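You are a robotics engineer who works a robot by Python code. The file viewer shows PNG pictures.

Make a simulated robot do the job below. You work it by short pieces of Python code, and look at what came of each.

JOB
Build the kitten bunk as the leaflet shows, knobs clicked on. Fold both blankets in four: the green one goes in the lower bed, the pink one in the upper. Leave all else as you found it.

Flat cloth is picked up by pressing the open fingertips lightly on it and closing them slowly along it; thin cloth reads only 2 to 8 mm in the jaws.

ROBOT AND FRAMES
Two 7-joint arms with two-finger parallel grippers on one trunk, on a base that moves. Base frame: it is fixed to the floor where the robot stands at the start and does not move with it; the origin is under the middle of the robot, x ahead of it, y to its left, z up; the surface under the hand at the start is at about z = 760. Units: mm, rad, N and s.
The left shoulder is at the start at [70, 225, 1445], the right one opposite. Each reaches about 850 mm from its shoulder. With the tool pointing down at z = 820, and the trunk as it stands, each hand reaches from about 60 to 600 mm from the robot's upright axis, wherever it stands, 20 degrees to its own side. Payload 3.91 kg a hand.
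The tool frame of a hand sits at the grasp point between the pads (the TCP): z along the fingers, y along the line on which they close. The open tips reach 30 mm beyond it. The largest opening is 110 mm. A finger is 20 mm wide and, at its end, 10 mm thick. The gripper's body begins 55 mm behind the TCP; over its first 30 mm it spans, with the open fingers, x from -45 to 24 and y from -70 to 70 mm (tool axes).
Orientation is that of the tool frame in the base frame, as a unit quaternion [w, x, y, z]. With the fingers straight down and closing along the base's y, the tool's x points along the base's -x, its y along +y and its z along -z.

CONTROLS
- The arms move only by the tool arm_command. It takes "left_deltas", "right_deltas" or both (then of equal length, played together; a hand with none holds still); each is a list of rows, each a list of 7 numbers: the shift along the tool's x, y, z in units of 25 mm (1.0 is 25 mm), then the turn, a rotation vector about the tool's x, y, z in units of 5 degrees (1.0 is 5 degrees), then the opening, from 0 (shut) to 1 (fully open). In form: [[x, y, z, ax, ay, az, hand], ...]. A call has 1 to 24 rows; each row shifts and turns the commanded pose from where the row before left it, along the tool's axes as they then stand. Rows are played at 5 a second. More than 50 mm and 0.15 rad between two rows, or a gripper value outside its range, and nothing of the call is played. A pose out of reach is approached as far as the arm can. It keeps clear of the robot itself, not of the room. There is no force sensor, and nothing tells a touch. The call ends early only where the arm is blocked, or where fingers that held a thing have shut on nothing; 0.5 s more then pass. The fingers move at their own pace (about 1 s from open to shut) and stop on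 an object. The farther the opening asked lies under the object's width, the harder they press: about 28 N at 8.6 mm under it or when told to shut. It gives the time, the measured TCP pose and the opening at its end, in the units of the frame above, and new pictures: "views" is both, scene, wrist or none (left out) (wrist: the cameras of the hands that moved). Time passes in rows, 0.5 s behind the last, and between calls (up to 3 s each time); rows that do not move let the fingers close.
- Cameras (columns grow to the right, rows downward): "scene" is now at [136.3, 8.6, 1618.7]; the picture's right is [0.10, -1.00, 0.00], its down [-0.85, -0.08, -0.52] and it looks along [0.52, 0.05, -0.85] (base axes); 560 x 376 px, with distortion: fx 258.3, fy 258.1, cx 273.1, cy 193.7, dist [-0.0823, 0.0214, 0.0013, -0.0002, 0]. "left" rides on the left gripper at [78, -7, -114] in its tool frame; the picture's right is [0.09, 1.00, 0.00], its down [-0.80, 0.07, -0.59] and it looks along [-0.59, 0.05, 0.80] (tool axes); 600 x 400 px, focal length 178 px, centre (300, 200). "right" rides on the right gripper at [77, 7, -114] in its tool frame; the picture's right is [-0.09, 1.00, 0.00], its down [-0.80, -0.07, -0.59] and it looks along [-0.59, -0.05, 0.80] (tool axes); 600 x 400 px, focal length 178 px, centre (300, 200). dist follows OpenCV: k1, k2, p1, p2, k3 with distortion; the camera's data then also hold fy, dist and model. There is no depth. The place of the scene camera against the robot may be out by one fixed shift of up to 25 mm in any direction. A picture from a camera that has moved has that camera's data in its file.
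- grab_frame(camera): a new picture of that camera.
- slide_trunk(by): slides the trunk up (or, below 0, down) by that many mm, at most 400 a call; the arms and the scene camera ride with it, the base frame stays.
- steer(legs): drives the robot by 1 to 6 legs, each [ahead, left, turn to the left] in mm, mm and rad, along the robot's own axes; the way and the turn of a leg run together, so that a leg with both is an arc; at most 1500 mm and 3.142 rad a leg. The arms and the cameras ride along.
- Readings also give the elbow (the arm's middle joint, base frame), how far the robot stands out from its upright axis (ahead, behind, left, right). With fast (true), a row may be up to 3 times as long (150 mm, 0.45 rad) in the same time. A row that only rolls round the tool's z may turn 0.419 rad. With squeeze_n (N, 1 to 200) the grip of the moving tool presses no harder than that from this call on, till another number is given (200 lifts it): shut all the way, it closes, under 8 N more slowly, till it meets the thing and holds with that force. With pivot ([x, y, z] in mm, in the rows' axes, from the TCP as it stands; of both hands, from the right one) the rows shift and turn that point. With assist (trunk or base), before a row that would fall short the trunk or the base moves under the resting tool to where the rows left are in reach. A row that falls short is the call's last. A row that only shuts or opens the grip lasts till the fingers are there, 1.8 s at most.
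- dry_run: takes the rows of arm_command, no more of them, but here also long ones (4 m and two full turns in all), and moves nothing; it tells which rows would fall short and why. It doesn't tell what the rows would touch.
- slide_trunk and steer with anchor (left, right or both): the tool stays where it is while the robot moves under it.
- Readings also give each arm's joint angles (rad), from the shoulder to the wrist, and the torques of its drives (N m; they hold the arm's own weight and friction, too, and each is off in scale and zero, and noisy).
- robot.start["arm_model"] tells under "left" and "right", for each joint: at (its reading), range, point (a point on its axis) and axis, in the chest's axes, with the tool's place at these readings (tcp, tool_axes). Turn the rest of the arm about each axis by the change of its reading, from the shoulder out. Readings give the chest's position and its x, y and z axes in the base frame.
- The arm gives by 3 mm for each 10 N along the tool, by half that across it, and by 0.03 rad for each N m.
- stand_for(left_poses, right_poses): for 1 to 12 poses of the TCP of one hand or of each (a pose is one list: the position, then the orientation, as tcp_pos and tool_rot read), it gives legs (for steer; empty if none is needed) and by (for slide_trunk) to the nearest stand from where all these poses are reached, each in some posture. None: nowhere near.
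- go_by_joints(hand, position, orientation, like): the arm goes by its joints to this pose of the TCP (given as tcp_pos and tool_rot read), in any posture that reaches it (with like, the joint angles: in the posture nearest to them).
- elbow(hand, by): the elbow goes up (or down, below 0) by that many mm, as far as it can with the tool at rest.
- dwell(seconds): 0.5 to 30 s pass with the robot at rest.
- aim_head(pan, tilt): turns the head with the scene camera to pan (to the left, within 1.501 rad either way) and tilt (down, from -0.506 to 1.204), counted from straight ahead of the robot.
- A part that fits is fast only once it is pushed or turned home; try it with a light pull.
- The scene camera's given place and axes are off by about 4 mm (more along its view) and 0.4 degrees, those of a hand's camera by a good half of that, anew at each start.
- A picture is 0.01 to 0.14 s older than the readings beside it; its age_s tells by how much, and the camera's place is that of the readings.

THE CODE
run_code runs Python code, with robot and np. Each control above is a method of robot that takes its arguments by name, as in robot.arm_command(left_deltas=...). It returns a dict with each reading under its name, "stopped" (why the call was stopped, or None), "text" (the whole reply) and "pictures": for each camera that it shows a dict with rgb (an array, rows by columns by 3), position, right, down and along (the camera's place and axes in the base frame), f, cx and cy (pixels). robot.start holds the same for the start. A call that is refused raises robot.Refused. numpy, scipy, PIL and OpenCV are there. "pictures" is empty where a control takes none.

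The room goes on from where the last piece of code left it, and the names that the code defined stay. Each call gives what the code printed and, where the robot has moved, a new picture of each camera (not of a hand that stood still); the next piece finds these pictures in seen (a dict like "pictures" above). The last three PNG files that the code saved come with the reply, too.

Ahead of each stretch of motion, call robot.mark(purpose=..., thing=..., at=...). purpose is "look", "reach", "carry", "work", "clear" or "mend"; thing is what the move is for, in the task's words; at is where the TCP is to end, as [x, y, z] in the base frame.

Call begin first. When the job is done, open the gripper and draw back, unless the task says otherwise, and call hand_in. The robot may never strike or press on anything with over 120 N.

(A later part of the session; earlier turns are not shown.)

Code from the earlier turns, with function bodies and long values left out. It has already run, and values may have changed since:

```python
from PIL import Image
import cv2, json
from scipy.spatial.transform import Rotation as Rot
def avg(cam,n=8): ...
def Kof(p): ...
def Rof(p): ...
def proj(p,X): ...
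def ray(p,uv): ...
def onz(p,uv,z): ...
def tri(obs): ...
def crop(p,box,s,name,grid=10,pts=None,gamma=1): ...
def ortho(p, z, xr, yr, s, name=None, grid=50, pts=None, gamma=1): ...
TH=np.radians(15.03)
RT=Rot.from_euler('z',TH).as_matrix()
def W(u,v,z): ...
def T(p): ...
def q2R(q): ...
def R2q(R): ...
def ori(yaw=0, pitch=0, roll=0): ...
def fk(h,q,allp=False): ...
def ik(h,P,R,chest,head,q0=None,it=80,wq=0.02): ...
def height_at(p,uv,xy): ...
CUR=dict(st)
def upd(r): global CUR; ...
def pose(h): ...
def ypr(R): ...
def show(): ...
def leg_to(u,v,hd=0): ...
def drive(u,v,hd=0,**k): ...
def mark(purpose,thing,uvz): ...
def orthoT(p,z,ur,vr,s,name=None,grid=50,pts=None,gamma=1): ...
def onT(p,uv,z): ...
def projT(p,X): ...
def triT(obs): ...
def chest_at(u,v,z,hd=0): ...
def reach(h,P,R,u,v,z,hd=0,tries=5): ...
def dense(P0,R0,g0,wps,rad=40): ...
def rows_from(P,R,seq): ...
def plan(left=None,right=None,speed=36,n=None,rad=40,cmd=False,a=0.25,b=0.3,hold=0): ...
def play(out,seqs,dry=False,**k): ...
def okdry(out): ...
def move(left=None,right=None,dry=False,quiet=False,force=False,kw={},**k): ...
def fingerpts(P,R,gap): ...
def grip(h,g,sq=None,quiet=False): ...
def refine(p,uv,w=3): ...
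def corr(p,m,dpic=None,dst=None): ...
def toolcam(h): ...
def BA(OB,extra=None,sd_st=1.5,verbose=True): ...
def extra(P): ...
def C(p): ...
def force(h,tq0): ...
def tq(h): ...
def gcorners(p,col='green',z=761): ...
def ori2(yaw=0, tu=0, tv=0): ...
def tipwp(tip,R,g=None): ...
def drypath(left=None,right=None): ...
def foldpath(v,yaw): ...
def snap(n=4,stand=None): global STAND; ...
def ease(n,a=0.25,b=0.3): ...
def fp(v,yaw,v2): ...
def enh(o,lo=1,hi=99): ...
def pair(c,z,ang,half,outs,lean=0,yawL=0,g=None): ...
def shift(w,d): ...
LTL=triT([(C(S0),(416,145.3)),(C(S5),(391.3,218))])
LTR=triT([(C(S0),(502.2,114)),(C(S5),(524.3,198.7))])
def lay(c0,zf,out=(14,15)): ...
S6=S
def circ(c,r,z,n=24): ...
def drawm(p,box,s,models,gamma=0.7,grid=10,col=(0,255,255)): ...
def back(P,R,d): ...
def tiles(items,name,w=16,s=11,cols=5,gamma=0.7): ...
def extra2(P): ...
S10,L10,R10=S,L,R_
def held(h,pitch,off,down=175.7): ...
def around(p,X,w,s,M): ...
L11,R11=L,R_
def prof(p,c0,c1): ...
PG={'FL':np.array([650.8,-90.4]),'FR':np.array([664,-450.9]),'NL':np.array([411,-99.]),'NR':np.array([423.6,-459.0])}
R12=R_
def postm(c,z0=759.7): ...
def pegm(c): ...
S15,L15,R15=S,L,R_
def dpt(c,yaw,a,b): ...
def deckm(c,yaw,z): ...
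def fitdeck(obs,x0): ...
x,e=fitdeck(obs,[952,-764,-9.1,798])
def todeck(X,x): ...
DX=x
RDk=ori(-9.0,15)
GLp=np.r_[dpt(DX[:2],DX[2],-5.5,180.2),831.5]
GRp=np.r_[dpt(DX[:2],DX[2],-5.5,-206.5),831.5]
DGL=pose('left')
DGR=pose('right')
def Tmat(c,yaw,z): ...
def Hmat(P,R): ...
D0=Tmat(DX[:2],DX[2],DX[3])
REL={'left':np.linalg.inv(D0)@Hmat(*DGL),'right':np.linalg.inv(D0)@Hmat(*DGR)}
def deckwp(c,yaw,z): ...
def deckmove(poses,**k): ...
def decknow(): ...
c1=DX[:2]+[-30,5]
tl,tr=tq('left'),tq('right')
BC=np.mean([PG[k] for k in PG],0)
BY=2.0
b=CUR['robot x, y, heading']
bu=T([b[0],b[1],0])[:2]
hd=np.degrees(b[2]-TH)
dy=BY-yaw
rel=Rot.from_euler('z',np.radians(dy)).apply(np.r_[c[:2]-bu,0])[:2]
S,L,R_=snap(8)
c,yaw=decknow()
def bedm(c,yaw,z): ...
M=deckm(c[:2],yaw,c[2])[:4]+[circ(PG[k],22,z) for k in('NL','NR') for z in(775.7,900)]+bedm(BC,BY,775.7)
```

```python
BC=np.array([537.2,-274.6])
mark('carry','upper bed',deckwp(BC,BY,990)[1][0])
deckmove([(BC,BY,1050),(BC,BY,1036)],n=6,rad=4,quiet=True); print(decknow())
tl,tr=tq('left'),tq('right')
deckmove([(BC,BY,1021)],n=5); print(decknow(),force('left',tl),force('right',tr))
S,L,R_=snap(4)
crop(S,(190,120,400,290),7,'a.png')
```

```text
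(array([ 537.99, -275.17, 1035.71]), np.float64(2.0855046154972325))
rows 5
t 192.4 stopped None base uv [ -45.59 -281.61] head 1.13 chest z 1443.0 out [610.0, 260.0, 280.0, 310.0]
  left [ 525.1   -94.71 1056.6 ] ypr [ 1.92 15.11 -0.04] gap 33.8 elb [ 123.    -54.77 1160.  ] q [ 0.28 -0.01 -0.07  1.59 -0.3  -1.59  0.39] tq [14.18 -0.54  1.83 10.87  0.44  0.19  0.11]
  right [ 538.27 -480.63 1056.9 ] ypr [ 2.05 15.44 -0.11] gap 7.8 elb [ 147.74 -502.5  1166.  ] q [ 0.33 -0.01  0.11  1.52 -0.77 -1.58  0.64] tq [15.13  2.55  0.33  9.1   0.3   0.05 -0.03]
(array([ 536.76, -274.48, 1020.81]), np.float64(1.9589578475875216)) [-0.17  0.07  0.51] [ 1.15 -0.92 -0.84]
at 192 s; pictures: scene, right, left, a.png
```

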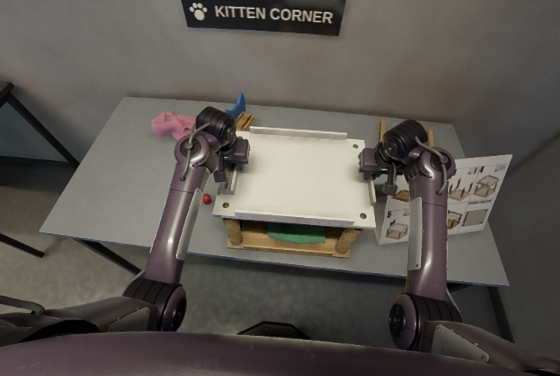

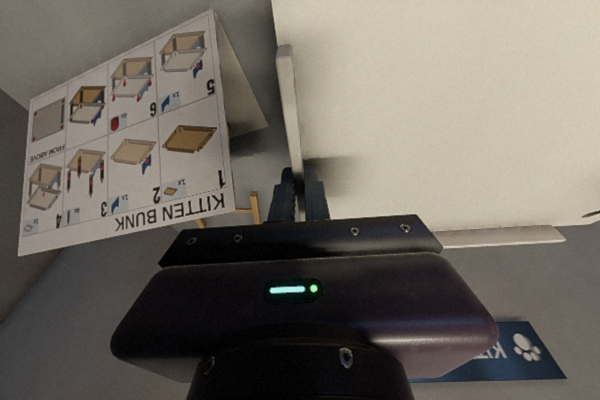

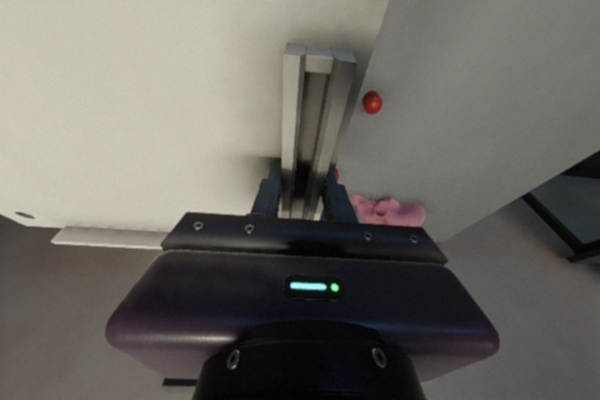

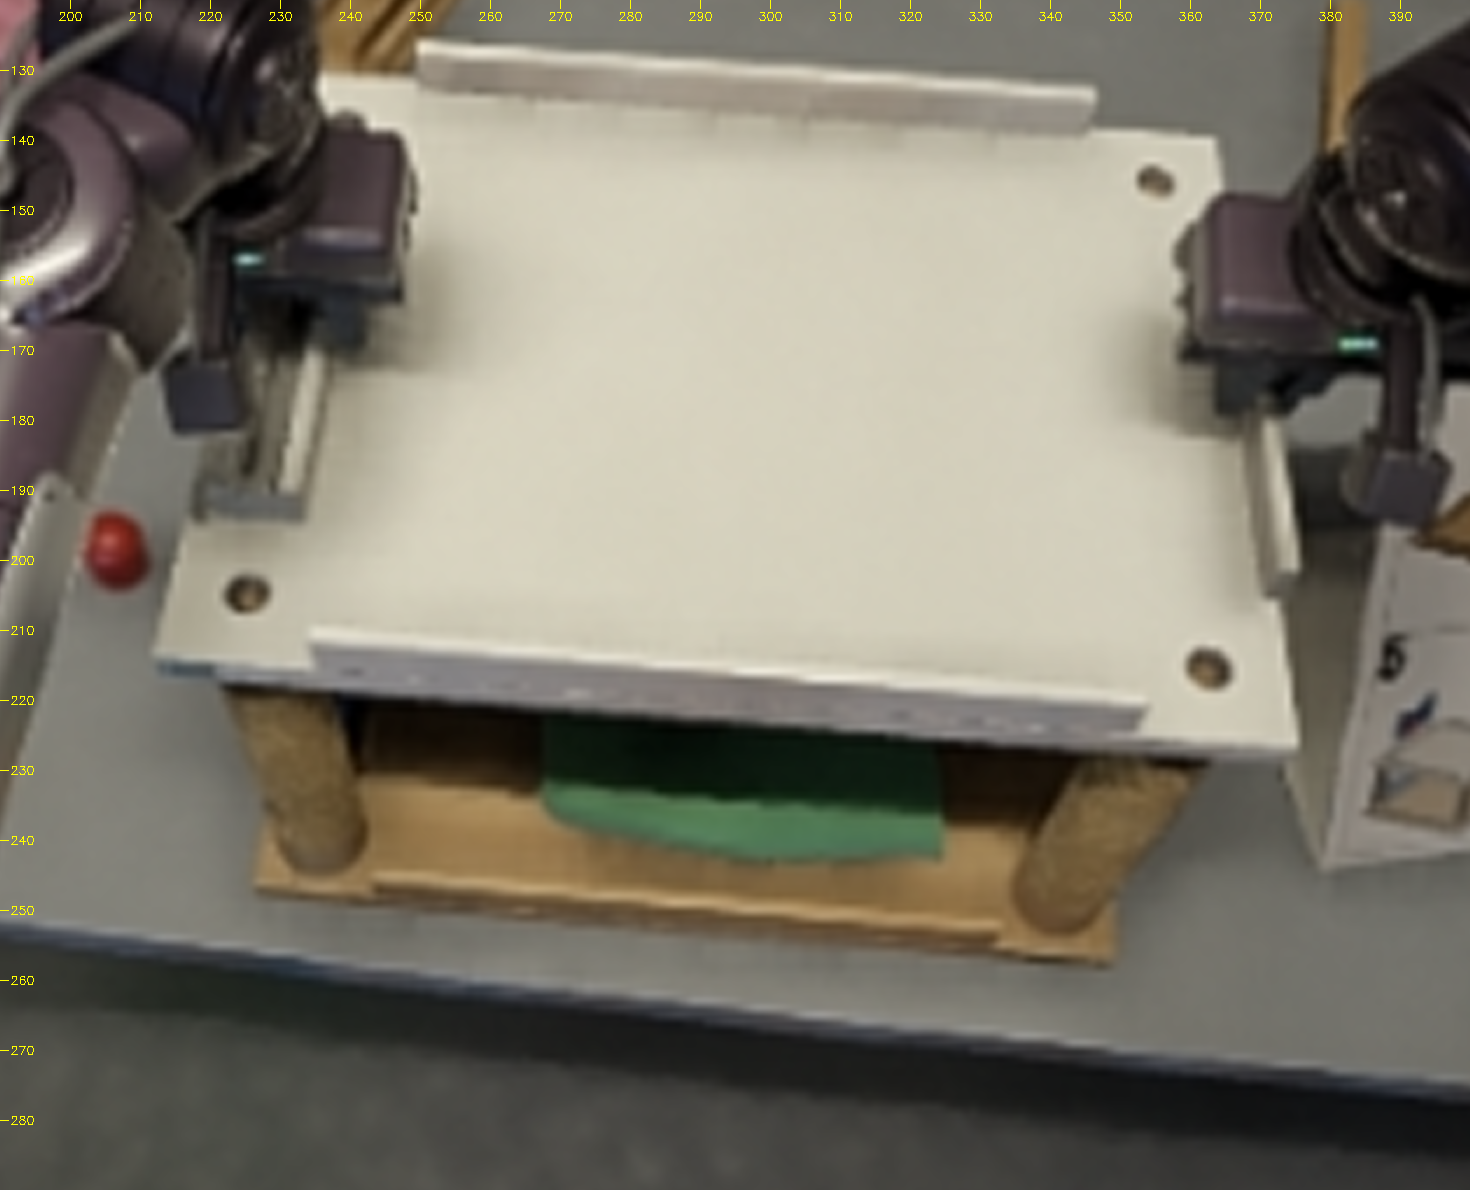

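```python
deckmove([(BC,BY,987)],n=7,cmd=True); print(decknow(),force('left',tl),force('right',tr))
S,L,R_=snap(4)
crop(S,(190,120,400,290),7,'a.png')
Image.fromarray(crop(R_,(0,0,260,280),4.5,None,grid=0,gamma=0.8)[::-1,::-1]).save('leaf.png')
```

```text
rows 7
t 194.1 stopped None base uv [ -45.59 -281.61] head 1.13 chest z 1443.0 out [600.0, 260.0, 280.0, 310.0]
  left [ 525.2   -94.74 1023.  ] ypr [ 1.92 14.85 -0.12] gap 33.8 elb [ 118.77  -47.42 1159.  ] q [ 0.26  0.02 -0.1   1.51 -0.29 -1.5   0.4 ] tq [14.29  0.59  2.73 10.66  0.63  0.2   0.19]
  right [ 537.64 -480.67 1023.3 ] ypr [ 2.04 15.22 -0.08] gap 7.8 elb [ 141.59 -521.56 1164.  ] q [ 0.31  0.06  0.04  1.46 -0.73 -1.48  0.67] tq [15.08  3.39  1.46  9.02  0.43 -0.14 -0.05]
(array([ 536.51, -274.53,  987.21]), np.float64(1.8509499815759527)) [ 0.91  2.19 -0.2 ] [ 1.49 -2.87 -1.1 ]
at 194 s; pictures: scene, right, left, a.png, leaf.png
```

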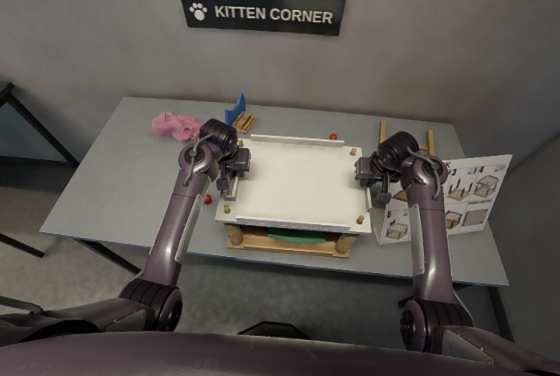

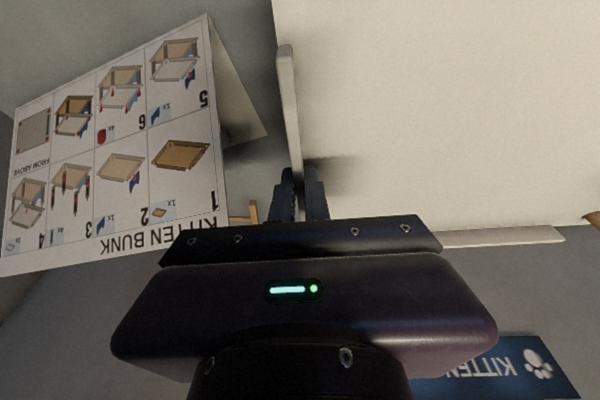

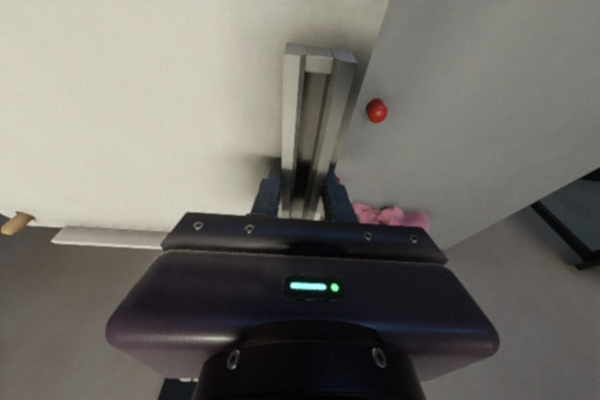

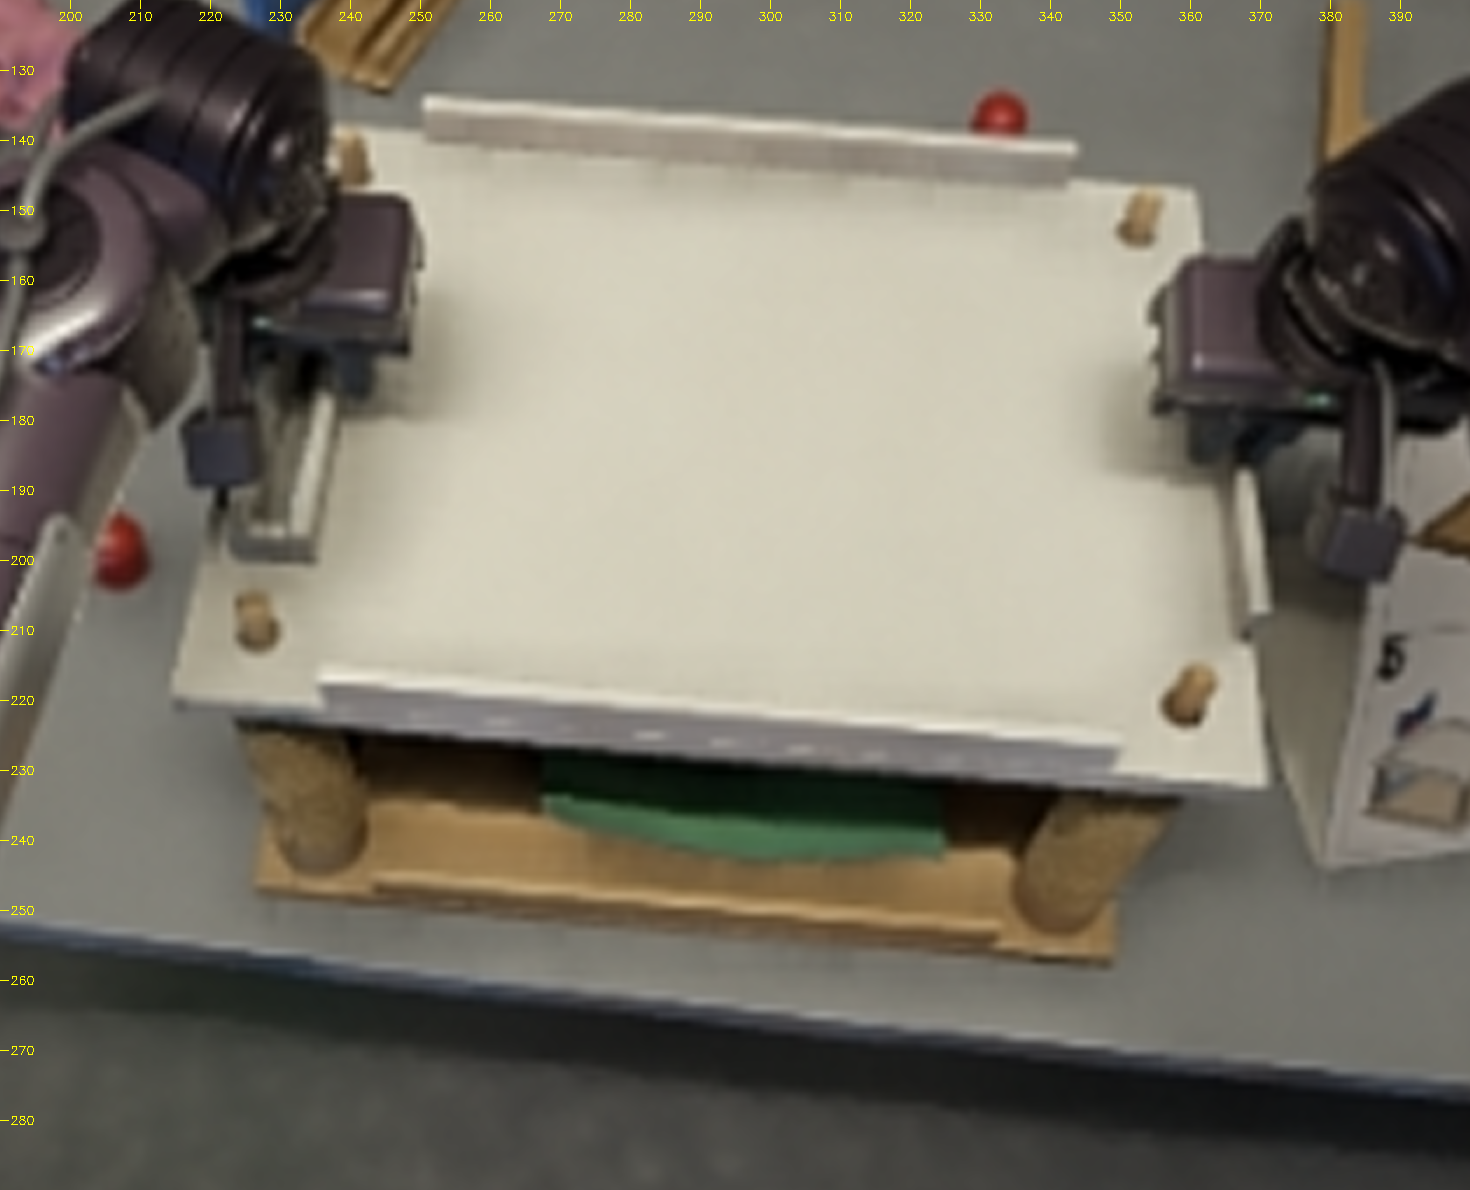

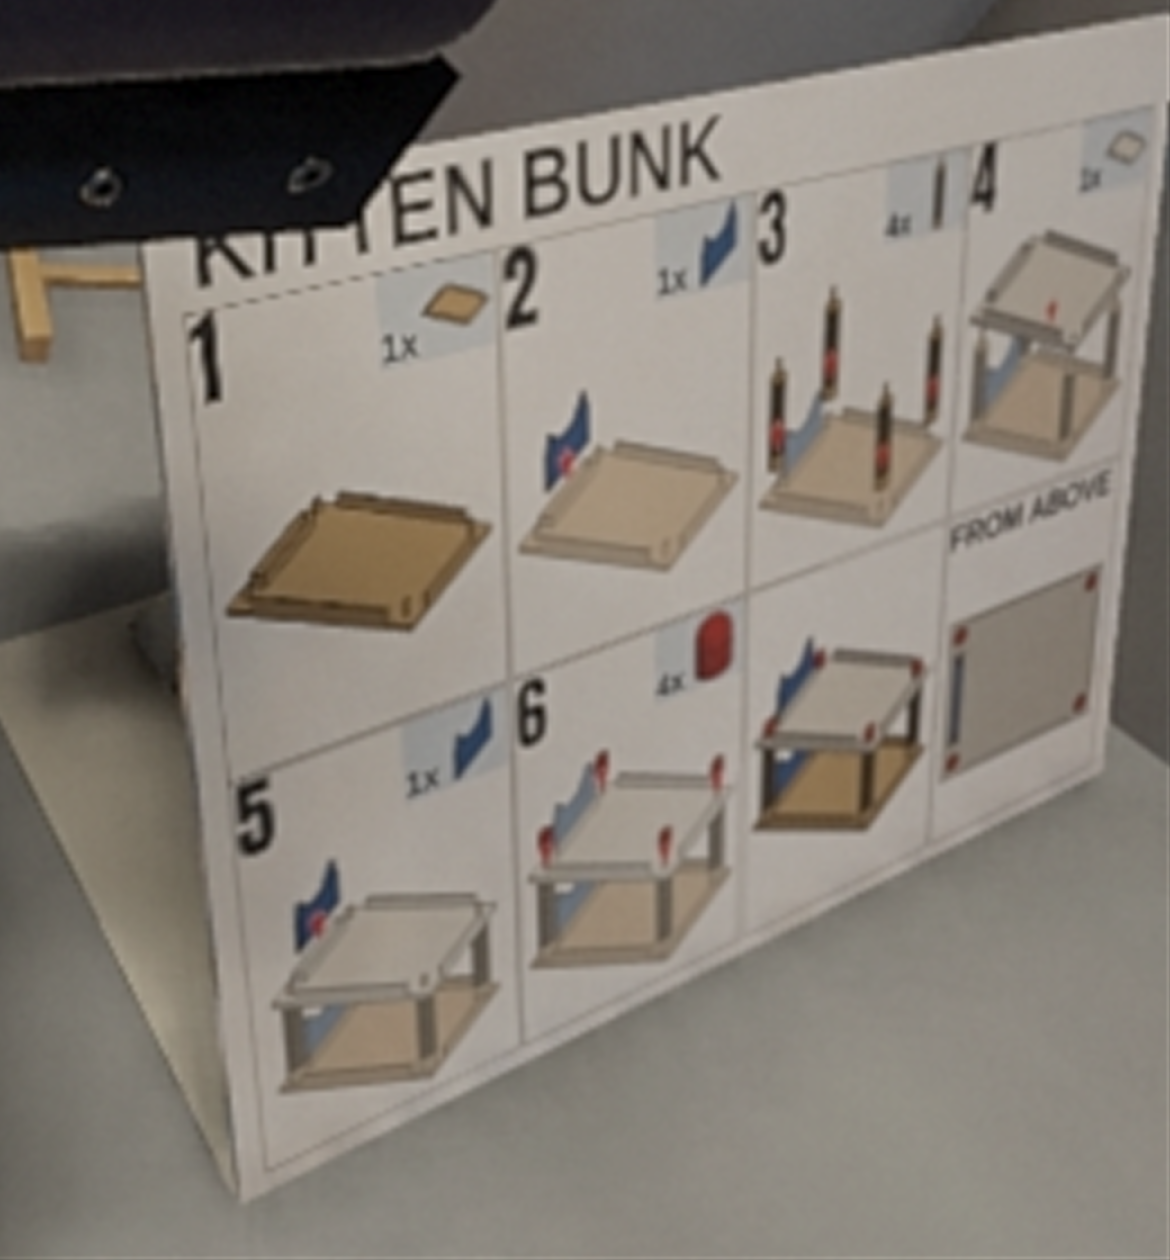

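```python
tl,tr=tq('left'),tq('right')
deckmove([(BC,BY,980)],n=3,cmd=True); print(decknow(),force('left',tl),force('right',tr))
```

```text
rows 3
t 194.9 stopped None base uv [ -45.59 -281.61] head 1.13 chest z 1443.4 out [600.0, 260.0, 280.0, 310.0]
  left [ 525.51  -94.72 1023.  ] ypr [ 1.94 15.09 -0.16] gap 33.8 elb [ 120.7   -47.94 1160.  ] q [ 0.27  0.02 -0.1   1.5  -0.29 -1.5   0.4 ] tq [ 9.06  0.72  0.46  5.34  0.43 -0.07  0.2 ]
  right [ 537.64 -480.67 1023.2 ] ypr [ 1.93 15.44 -0.09] gap 7.8 elb [ 143.26 -523.04 1165.  ] q [ 0.32  0.07  0.03  1.44 -0.72 -1.47  0.67] tq [10.23  2.94  0.69  4.55  0.14 -0.25 -0.09]
(array([ 536.68, -274.52,  987.16]), np.float64(1.8040450706225037)) [  1.17  -2.59 -13.01] [  1.13   1.44 -11.41]
at 195 s; pictures: scene
```

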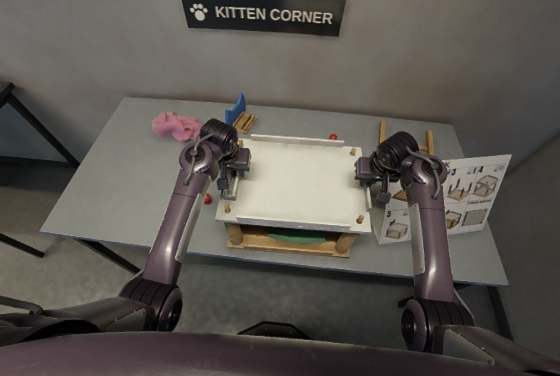

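```python
mark('clear','upper bed',(520,-482,1085))
deckmove([(BC,BY,985.5)],n=2,cmd=True,quiet=True)
upd(robot.arm_command(left_deltas=[[0,0,0,0,0,0,0.52]],right_deltas=[[0,0,0,0,0,0,0.3]])); GRIP={'left':0.52,'right':0.3}
move(left=[((520,-95,1065),ori(2,17),0.52),((505,-75,1090),ori(-10,27),0.42)],right=[((533,-481,1065),ori(2,17),0.3),((515,-490,1085),ori(0,24),0.55)],speed=22)
S,L,R_=snap(5); S21,L21,R21=S,L,R_
crop(S,(190,100,400,290),6,'a.png')
for z in (1443,1400,1380):
    for pit in(24,28):
        q,e,er=reach('left',(1008,15,829),ori(-18.4,pit),362,-200,z,tries=1); print(z,pit,round(e,1),q)
    for pit in(0,10,15):
        q,e,er=reach('right',(925,-425,782),ori(0,pit),362,-200,z,tries=1); c,hh=chest_at(362,-200,z); p,r_,pts,axs=fk('right',q,True); Pw=(pts@Rot.from_euler('z',hh).as_matrix().T+c)@RT
        print('  D',pit,round(e,1),q,Pw[3].round(),Pw[4].round())
```

```text
rows 8
t 198.4 stopped None base uv [ -45.59 -281.61] head 1.13 chest z 1443.0 out [580.0, 260.0, 280.0, 320.0]
  left [ 504.44  -74.88 1089.  ] ypr [-9.79 26.98 -0.19] gap 45.8 elb [  79.42  -78.27 1149.  ] q [ 0.12 -0.09  0.12  1.83 -0.47 -1.48  0.16] tq [10.06 -0.91 -2.56  8.29  0.17  0.16  0.13]
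  right [ 515.47 -489.21 1084.9 ] ypr [ 0.15 23.85 -0.15] gap 60.8 elb [ 108.31 -510.55 1153.  ] q [ 0.2   0.02  0.11  1.76 -0.76 -1.52  0.68] tq [12.03  0.36 -0.03  7.25  0.19  0.26  0.  ]
1443 24 4.9 [ 0.75 -0.01  0.33  0.19  0.   -0.55 -0.6 ]
1443 28 0.5 [ 0.77 -0.    0.46  0.12  0.   -0.46 -0.73]
  D 0 43.4 [ 0.54 -0.05  0.09  0.44  0.2  -1.02 -0.22] [ 607. -413. 1197.] [ 832. -409. 1021.]
  D 10 0.1 [ 0.59  0.02 -0.07  0.32 -0.06 -0.73  0.09] [ 620. -429. 1206.] [ 833. -429. 1015.]
  D 15 0.0 [ 0.47  0.03 -0.09  0.5  -0.07 -0.7   0.13] [ 591. -434. 1186.] [ 814. -431. 1008.]
1400 24 0.1 [ 0.57  0.11 -0.12  0.61 -0.34 -0.73  0.04]
1400 28 0.1 [ 0.52  0.12 -0.11  0.67 -0.34 -0.66  0.04]
  D 0 0.2 [ 0.58  0.01 -0.02  0.49 -0.05 -1.07  0.06] [ 618. -429. 1161.] [ 859. -429. 1008.]
  D 10 0.1 [ 0.39  0.03 -0.04  0.76 -0.07 -0.98  0.09] [ 570. -433. 1132.] [ 823. -431.  999.]
  D 15 0.1 [ 0.33  0.04 -0.06  0.85 -0.07 -0.91  0.12] [ 552. -437. 1123.] [ 807. -432.  995.]
1380 24 0.0 [ 0.53  0.11 -0.1   0.74 -0.37 -0.81  0.06]
1380 28 0.0 [ 0.48  0.12 -0.09  0.79 -0.37 -0.74  0.06]
  D 0 0.0 [ 0.51  0.01 -0.02  0.66 -0.05 -1.18  0.06] [ 600. -429. 1129.] [ 856. -429. 1001.]
  D 10 0.0 [ 0.35  0.03 -0.03  0.88 -0.06 -1.06  0.09] [ 559. -433. 1106.] [ 821. -430.  994.]
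  D 15 0.0 [ 0.29  0.04 -0.05  0.96 -0.07 -0.98  0.11] [ 541. -436. 1099.] [ 805. -432.  990.]
at 198 s; pictures: scene, right, left, a.png
```

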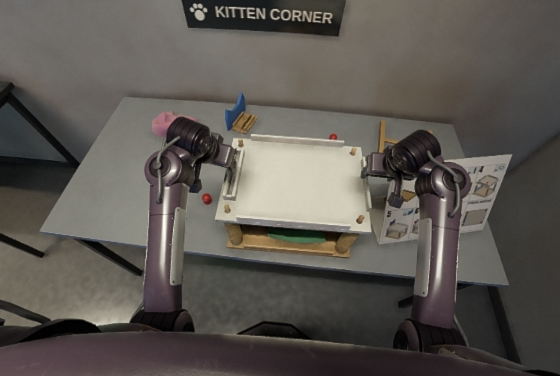

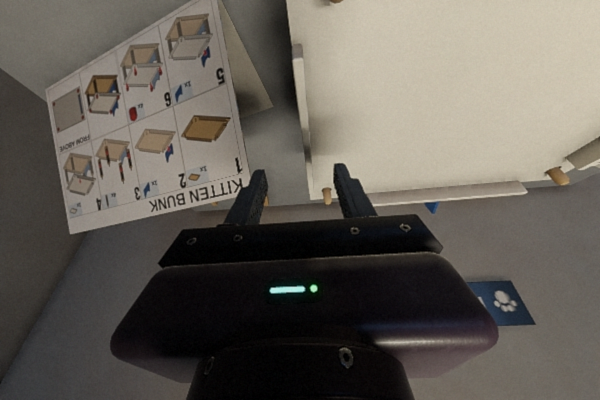

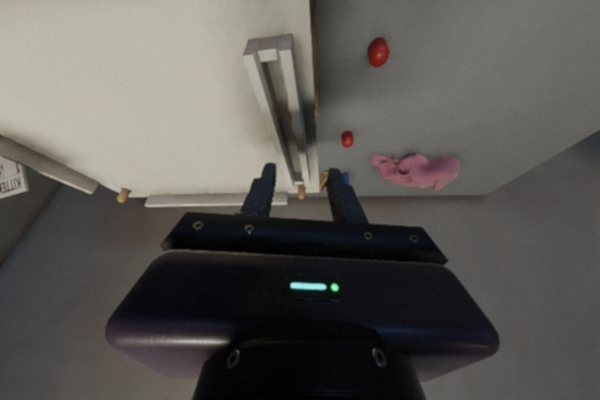

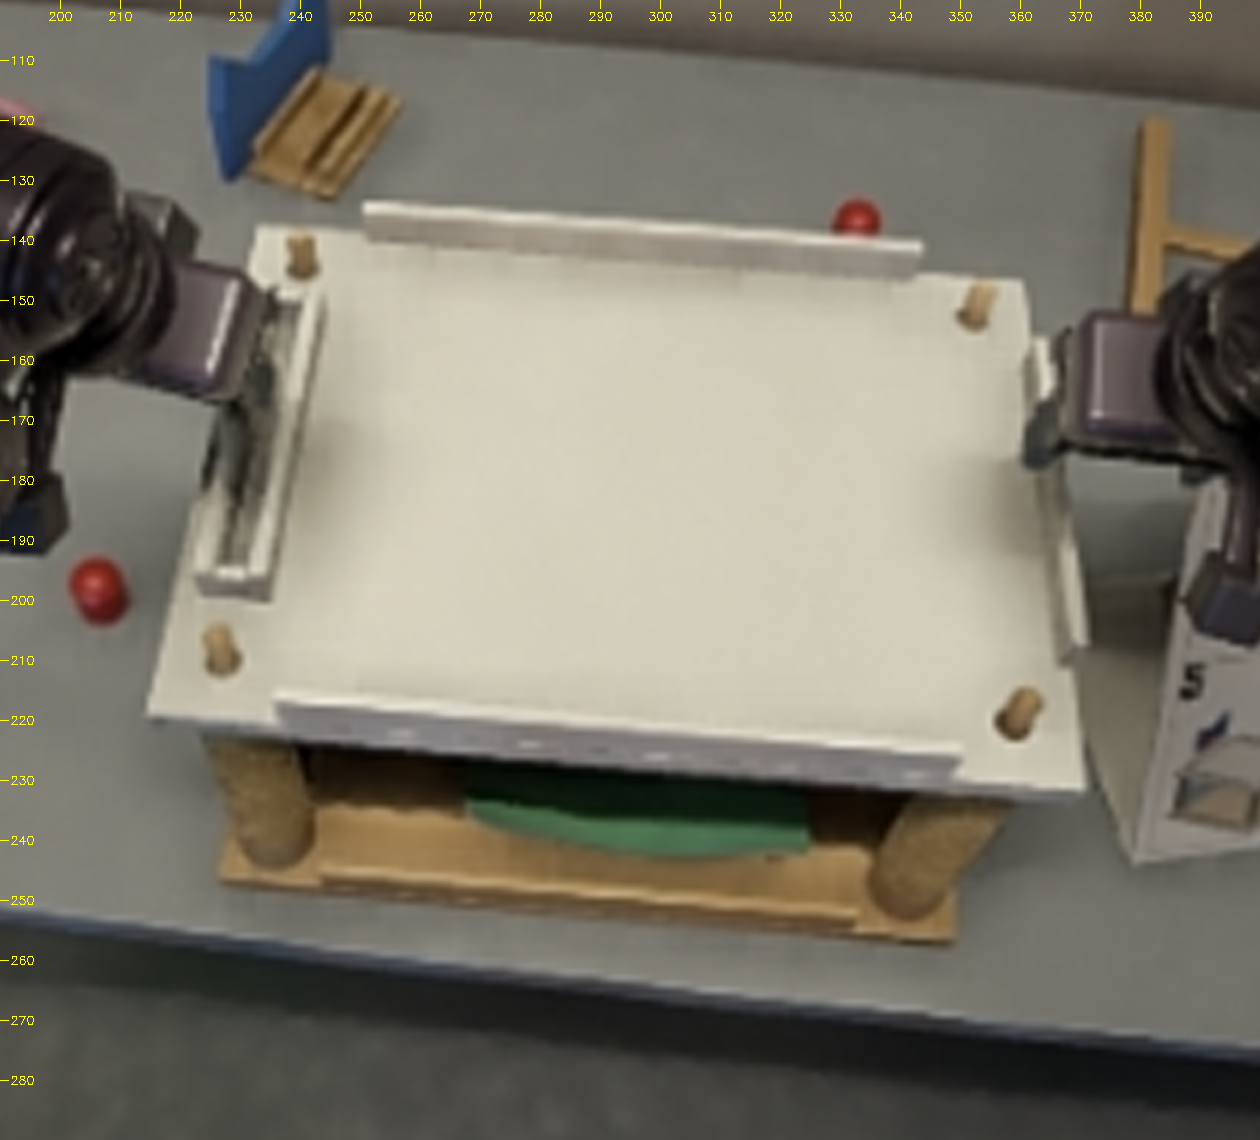

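```python
def bunkpts(head=False,knobs=()):
    P=[np.r_[dpt(BC,BY,a,b),z] for a in np.linspace(-150,150,16) for b in np.linspace(-210,210,22) for z in(975,987)]
    P+=[np.r_[dpt(BC,BY,a,b),1012] for a in(-150,150) for b in np.linspace(-150,150,31)]+[np.r_[dpt(BC,BY,a,b),1012] for b in(-210,197,163) for a in np.linspace(-90,90,19)]
    P+=[np.r_[PG[k],1036 if k in knobs else 1014] for k in PG]
    if head: P+=[np.r_[dpt(BC,BY,a,180),z] for a,z in((-66,1097),(66,1097),(-80,1060),(80,1060),(0,1061),(-45,1080),(45,1080))]
    P+=[LTL[0]*(1-t)+LTR[0]*t for t in np.linspace(0,1,20)]
    return np.array(P)
def segd(P,A,B):
    d=B-A; t=np.clip((P-A)@d/(d@d),0,1); return np.linalg.norm(P-A-t[:,None]*d,axis=1).min()
def clear_q(h,q,chest,Rc,P):
    p,r_,pts,axs=fk(h,q,True); w=lambda X:(X@Rc.T+chest)@RT
    J=w(pts); tcp=w(p); Rt=RT.T@Rc@r_
    cam=tcp+Rt@np.array([82,0,-118]); 
    return dict(upper=round(segd(P,J[1],J[3])-58),fore=round(segd(P,J[3],J[4])-42),j5=round(segd(P,J[4],J[5])-52),wrist=round(segd(P,J[5],tcp-Rt[:,2]*110)-45),body=round(segd(P,tcp+Rt@[-10,-50,-90],tcp+Rt@[-10,50,-90])-45),cam=round(segd(P,cam,cam-Rt[:,2]*30)-25))
def clear_now(h,P): return clear_q(h,np.array(CUR[h+'_joint angles']),np.array(CUR['chest position']),np.array(CUR['chest axes']).T,P)
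def clear_pred(h,Pt,R,P):
    b=CUR['robot x, y, heading']; ch=np.array(CUR['chest position']); q,e,er=ik(h,W(*Pt),R,ch,b[2],CUR[h+'_joint angles'])
    return round(e,1),q,clear_q(h,q,ch,np.array(CUR['chest axes']).T,P)
KN={'A':triT([(C(S6),(185.3,246.3)),(C(L15),(351,37))]),'B':triT([(C(S15),(209.5,193.3)),(C(L10),(401,67))]),'C':triT([(C(R11),(358.5,101)),(C(L11),(195,109.5))]),'D':triT([(C(R12),(156,63)),(C(L11),(206,150))])}
print(KN)
RK=ori(0,15); D0k=np.array([925,-425.]); preR=back(np.r_[D0k,783],RK,85)
mark('reach','knob',preR)
drive(364,-205,0); STAND=9
move(right=[(preR,RK,0.55)],left=[((950,34,985),ori(-18.4,24),0.36)],speed=30)
BP=bunkpts(); print(clear_now('right',BP),clear_pred('right',np.r_[D0k,783],RK,BP))
S,L,R_=snap(5); S22,L22,R22=S,L,R_
def knobm(c,z0=759.7,r=16,h=26,top=42): return [circ(c,r,z0,20),circ(c,r,z0+h,20),circ(c,1,z0+top,3)]
Image.fromarray(drawm(R_,(240,100,360,230),8,knobm(D0k))).save('a.png')
```

```text
{'A': (array([556.63,  43.79, 781.19]), [array([-0.6, -0.6]), array([-1.4, -1.5])]), 'B': (array([758.24,  20.38, 784.81]), [array([0., 0.]), array([0.1, 0. ])]), 'C': (array([ 766.45, -319.16,  782.97]), [array([ 0., -0.]), array([0., 0.])]), 'D': (array([ 927.68, -428.9 ,  784.44]), [array([0.8, 0.6]), array([-0.3, -0.2])])}
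t 202.1 stopped None base uv [ 363.56 -206.23] head -0.13 chest z 1443.0 out [580.0, 260.0, 280.0, 320.0]
  left [ 917.68   -8.16 1088.6 ] ypr [-10.86  26.95  -0.17] gap 45.8 elb [ 491.87   -3.68 1149.  ] q [ 0.13 -0.09  0.12  1.82 -0.47 -1.48  0.16] tq [ 9.22 -1.43 -1.98  8.27  0.02  0.14  0.06]
  right [ 920.49 -423.39 1084.7 ] ypr [-0.91 23.71 -0.15] gap 60.8 elb [ 513.22 -437.04 1153.  ] q [ 0.2   0.02  0.11  1.76 -0.76 -1.52  0.68] tq [11.02 -0.01  0.06  7.43  0.11  0.25  0.01]
rows 10
t 205.0 stopped None base uv [ 363.68 -206.16] head -0.13 chest z 1443.0 out [610.0, 260.0, 330.0, 360.0]
  left [950.3   33.51 984.5 ] ypr [-18.16  24.13  -0.15] gap 39.8 elb [ 521.04   27.83 1155.  ] q [ 0.23  0.01  0.19  1.42 -0.52 -1.22  0.01] tq [11.32  0.95 -1.55  8.13  0.08  0.2   0.12]
  right [ 902.65 -425.43  865.3 ] ypr [-0.16 15.26 -0.26] gap 60.8 elb [ 519.24 -495.61 1162.  ] q [ 0.23  0.24 -0.27  1.16 -0.41 -1.01  0.65] tq [11.68  1.85  2.07  7.53  0.14  0.21  0.05]
{'upper': 93, 'fore': 58, 'j5': 72, 'wrist': 117, 'body': 147, 'cam': 65} (np.float64(0.0), array([ 0.51,  0.12, -0.39,  0.48, -0.26, -0.65,  0.51]), {'upper': 124, 'fore': 45, 'j5': 78, 'wrist': 137, 'body': 195, 'cam': 110})
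at 205 s; pictures: scene, right, left, a.png
```

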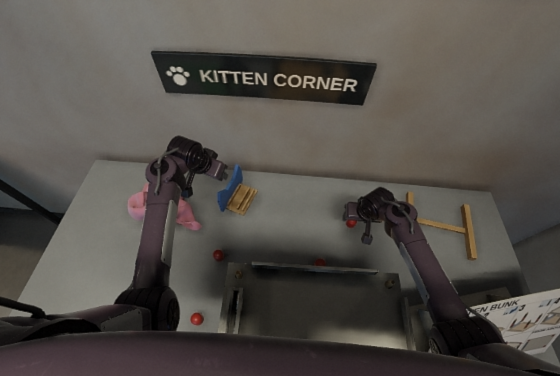

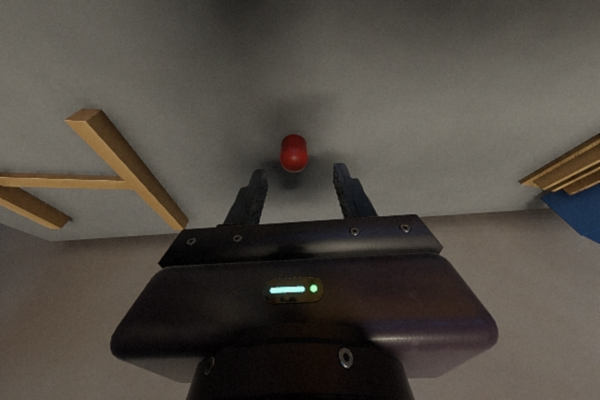

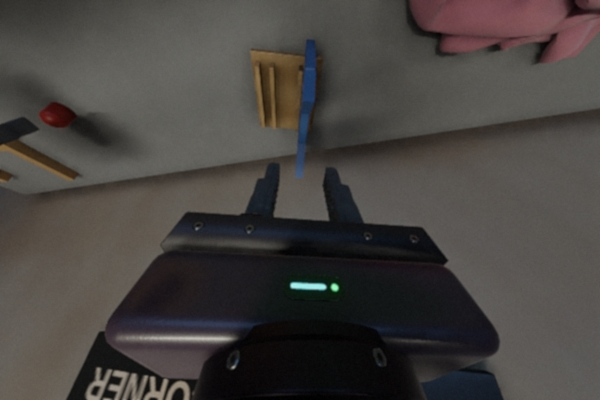

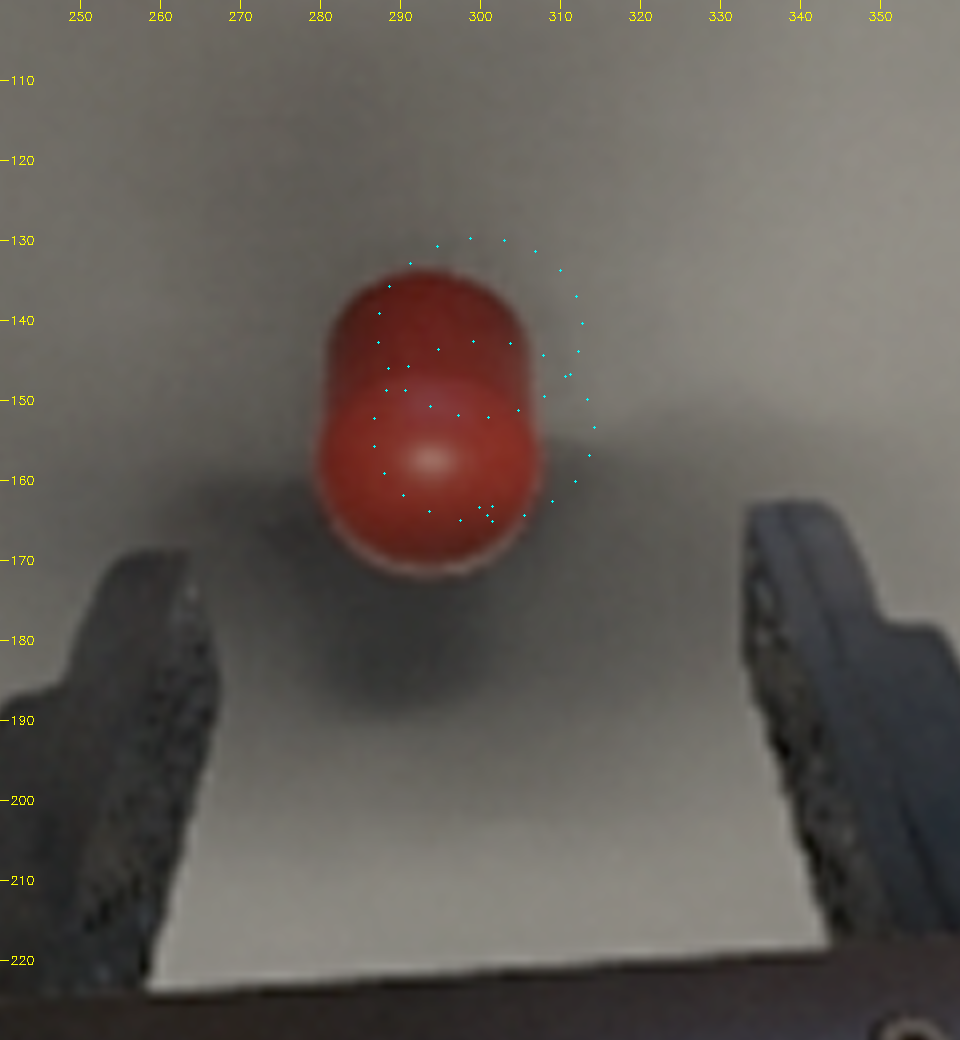

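```python
import inspect
show()
```

```text
t 205.0 stopped None base uv [ 363.68 -206.16] head -0.13 chest z 1443.0 out [610.0, 260.0, 330.0, 360.0]
  left [950.3   33.51 984.5 ] ypr [-18.16  24.13  -0.15] gap 39.8 elb [ 521.04   27.83 1155.  ] q [ 0.23  0.01  0.19  1.42 -0.52 -1.22  0.01] tq [11.32  0.95 -1.55  8.13  0.08  0.2   0.12]
  right [ 902.65 -425.43  865.3 ] ypr [-0.16 15.26 -0.26] gap 60.8 elb [ 519.24 -495.61 1162.  ] q [ 0.23  0.24 -0.27  1.16 -0.41 -1.01  0.65] tq [11.68  1.85  2.07  7.53  0.14  0.21  0.05]
at 205 s; pictures: none, as the robot has not moved
```

```python
from PIL import Image
for nm,p in (('s',S22),('l',L22),('r',R22)):
    im=Image.fromarray(np.clip(p['rgb'],0,255).astype(np.uint8)); im=im.resize((im.width*2,im.height*2),Image.LANCZOS); im.save(f'{nm}22.png')
```

```text
at 205 s; pictures: s22.png, l22.png, r22.png
```

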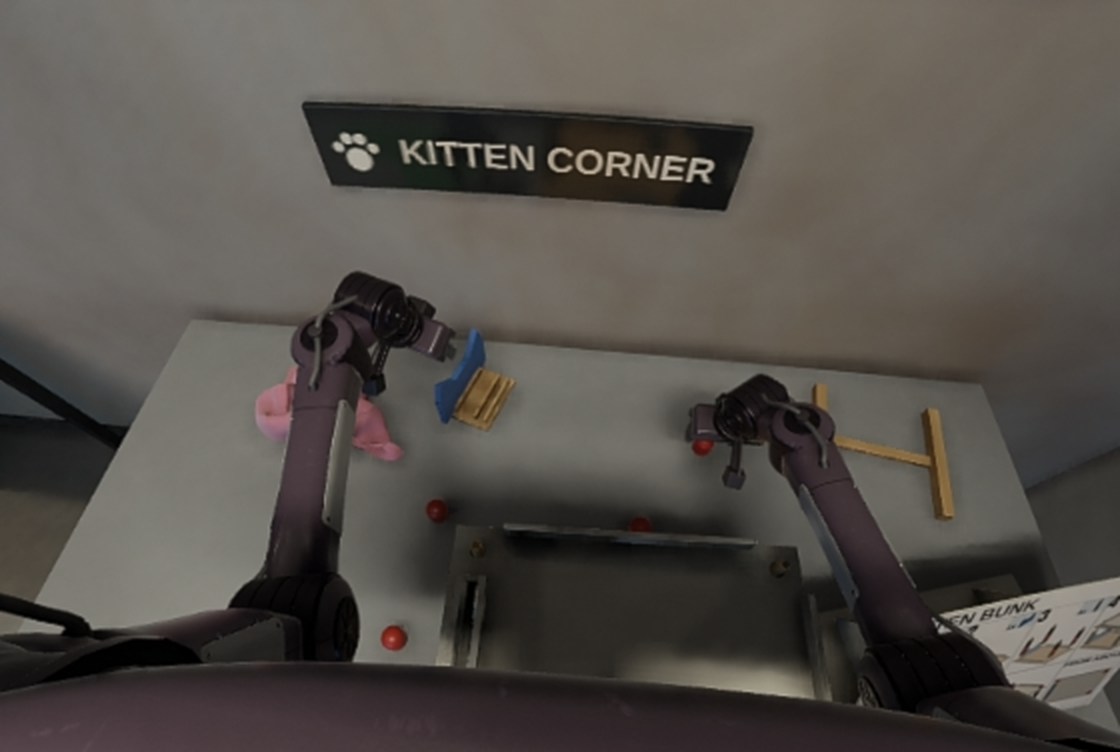

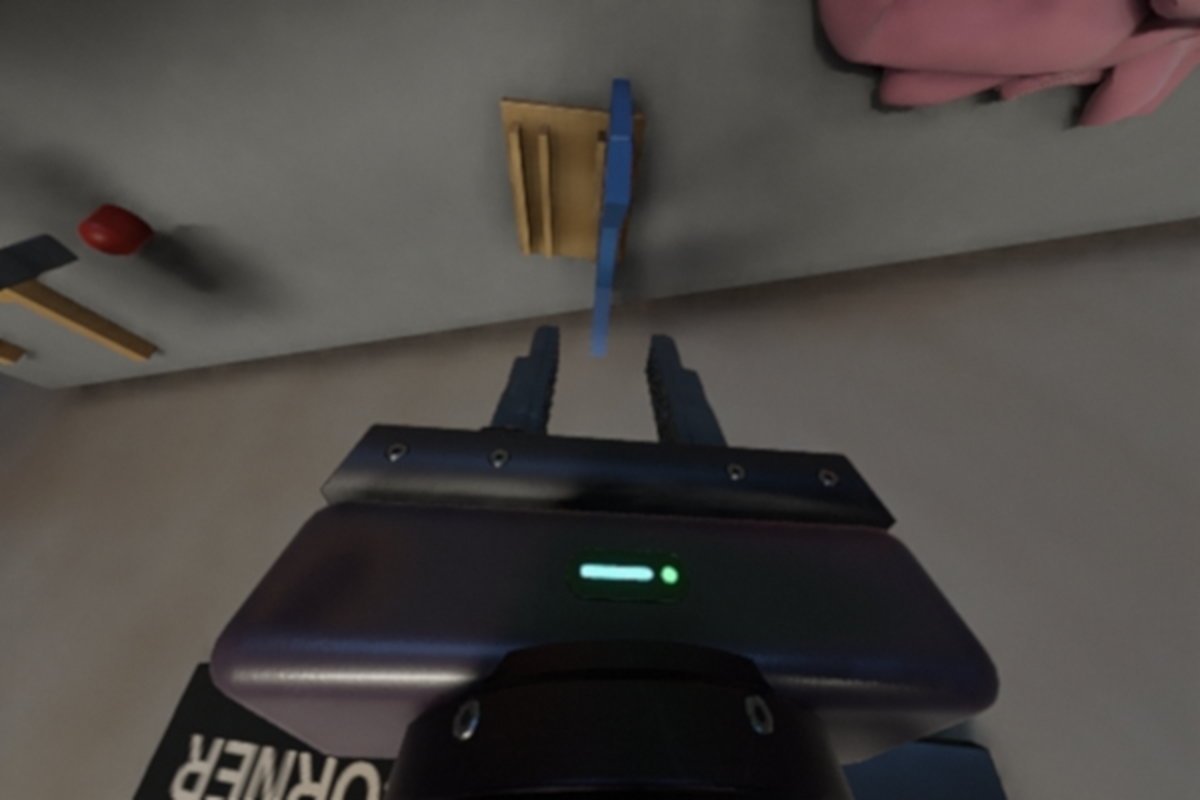

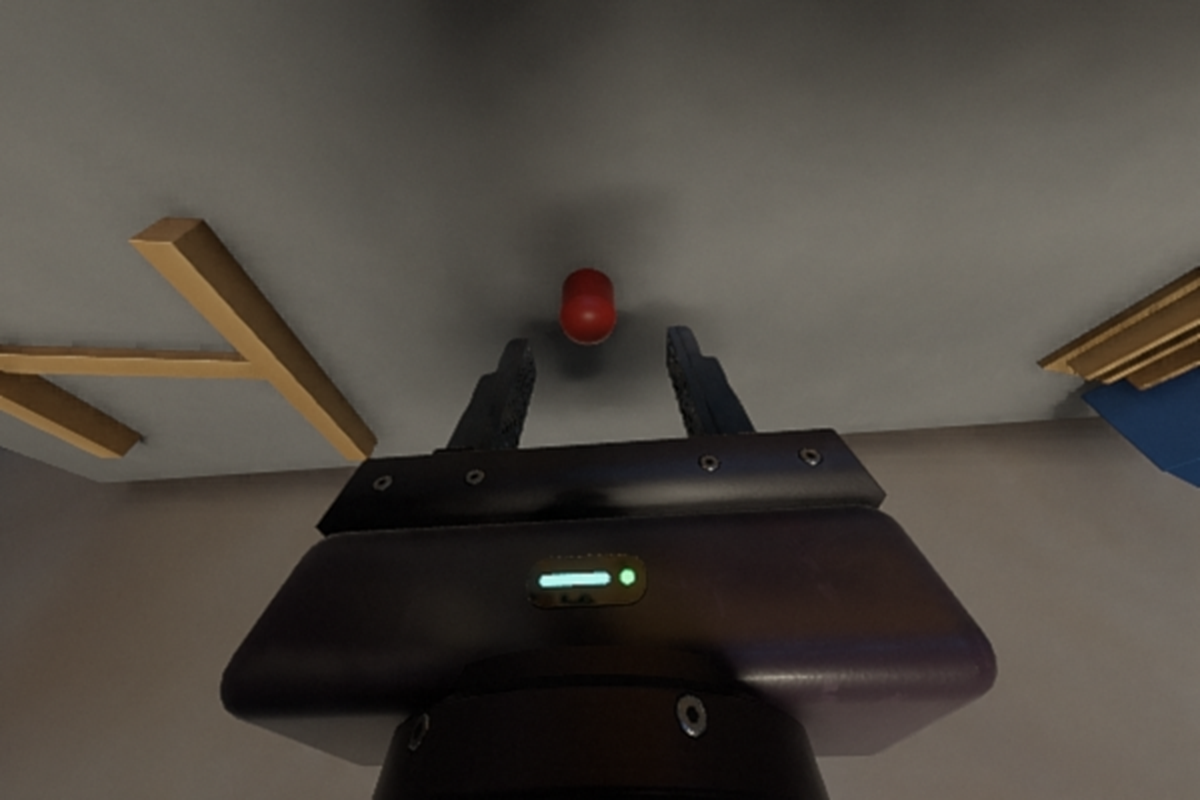

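```python
from scipy.optimize import least_squares
import scipy.ndimage as ndi
def redness(p):
    a=p['rgb'].astype(float); return (a[...,0]-0.5*(a[...,1]+a[...,2]))/(a.sum(-1)/3+25)
def redcontour(p,X,w=30,thr=None,up=6):
    uv=projT(C(p),X)[0]; x0,y0=int(uv[0])-w,int(uv[1])-w
    a=p['rgb'].astype(np.float32)
    M=np.array([[up,0,-x0*up],[0,up,-y0*up]],float)
    o=cv2.warpAffine(a,M,(2*w*up,2*w*up),flags=cv2.INTER_CUBIC)
    r=o[...,0]-0.5*(o[...,1]+o[...,2])
    rr=r/(o[...,0]+15)
    t=thr or 0.42
    m=ndi.binary_fill_holes(rr>t); lab,n=ndi.label(m)
    if n==0: return None
    cm=np.array(ndi.center_of_mass(m,lab,range(1,n+1))); sz=ndi.sum(m,lab,range(1,n+1))
    k=np.argmin(np.linalg.norm(cm-w*up,axis=1)+1e4*(sz<200))+1
    cs,_=cv2.findContours((lab==k).astype(np.uint8),cv2.RETR_EXTERNAL,cv2.CHAIN_APPROX_NONE)
    c=max(cs,key=len)[:,0].astype(float)
    return c/up+[x0,y0]
def knobpts(c,z0,r,h,hd):
    P=[circ(c,r,z0,48)]
    for t in np.linspace(0,np.pi/2,12): P.append(circ(c,r*np.cos(t)+1e-3,z0+h+hd*np.sin(t),48))
    return np.vstack(P)
DIRS=np.c_[np.cos(np.linspace(0,2*np.pi,24,endpoint=False)),np.sin(np.linspace(0,2*np.pi,24,endpoint=False))]
def supp(uv): return (uv@DIRS.T).max(0)
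obs=[(p,redcontour(p,np.array([930,-433,780.]))) for p in (R22,L22)]
def res(x):
    return np.concatenate([supp(projT(C(p),knobpts(x[:2],759.7,x[2],x[3],x[4])))-supp(c) for p,c in obs])
s=least_squares(res,[930,-433,16,26,16]); print(s.x.round(1),np.abs(s.fun).max().round(2),s.fun.std().round(2))
def res1(x):
    return np.concatenate([supp(projT(C(p),knobpts(x[:2],759.7,x[2],x[3],x[4])))-supp(c) for p,c in obs[:1]])
s1=least_squares(res1,[930,-433,16,26,16]); print(s1.x.round(1),np.abs(s1.fun).max().round(2))
ims=[around(p,np.array([930,-433,780.]),28,9,[knobpts(s.x[:2],759.7,*s.x[2:])[::4]]) for p in (R22,L22)]
ims+= [around(p,np.array([930,-433,780.]),28,9,[]) for p in (R22,L22)]
Image.fromarray(np.vstack([np.hstack(ims[:2]),np.hstack(ims[2:])])).save('k.png')
```

```text
[ 932.2 -433.9   16.7   20.6   14.7] 1.34 0.58
[ 930.1 -433.7   16.    28.7    1.6] 0.68
at 205 s; pictures: k.png
```

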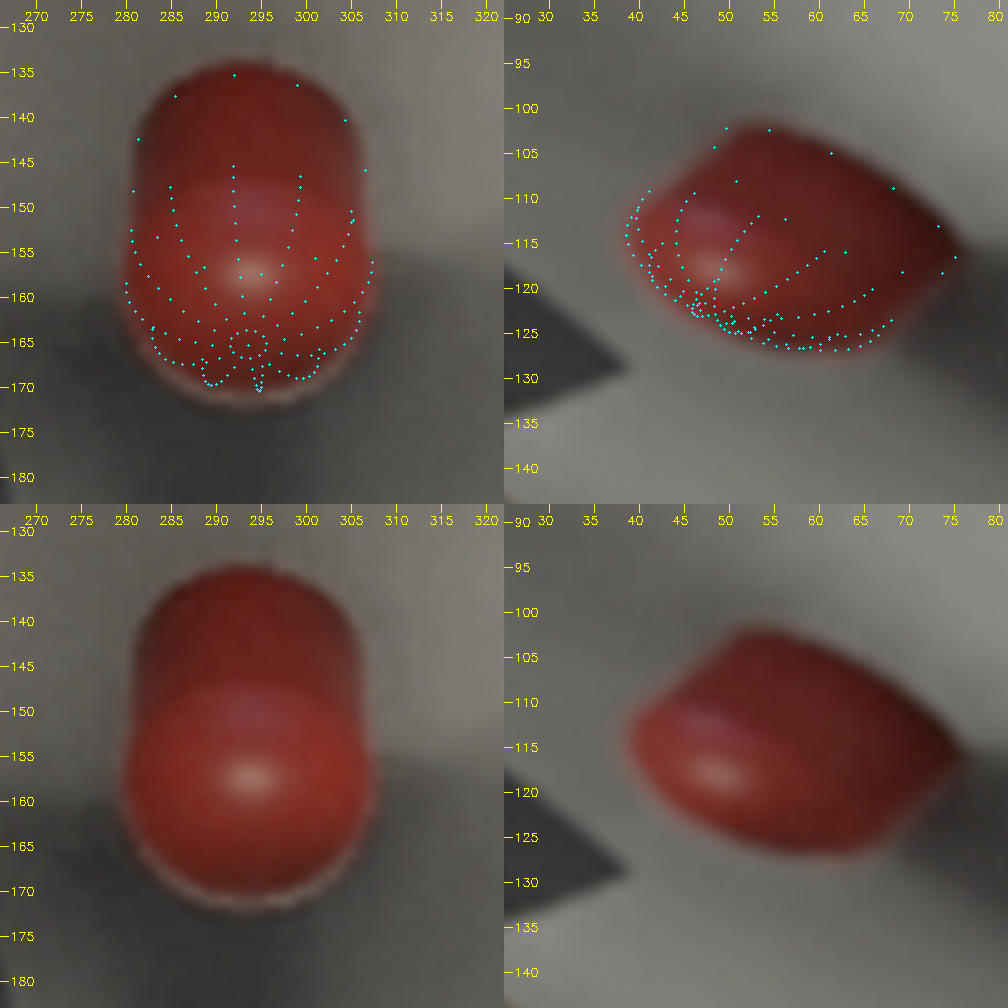

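```python
PB=bunkpts()
KD=np.array([931,-433.7])
tgt=np.array([KD[0]-22*np.tan(np.radians(15)),KD[1],797.])
print(tgt,clear_pred('right',tgt,RK,PB),clear_now('right',PB))
move(right=[(back(tgt,RK,35),RK,0.55),(tgt,RK,0.55)],speed=16,rad=15,dry=True)
```

```text
[ 925.11 -433.7   797.  ] (np.float64(0.2), array([ 0.46,  0.16, -0.37,  0.62, -0.3 , -0.73,  0.53]), {'upper': 115, 'fore': 49, 'j5': 78, 'wrist': 137, 'body': 189, 'cam': 102}) {'upper': 93, 'fore': 58, 'j5': 72, 'wrist': 117, 'body': 147, 'cam': 65}
rows 6 every row is in reach
at 205 s; pictures: scene
```

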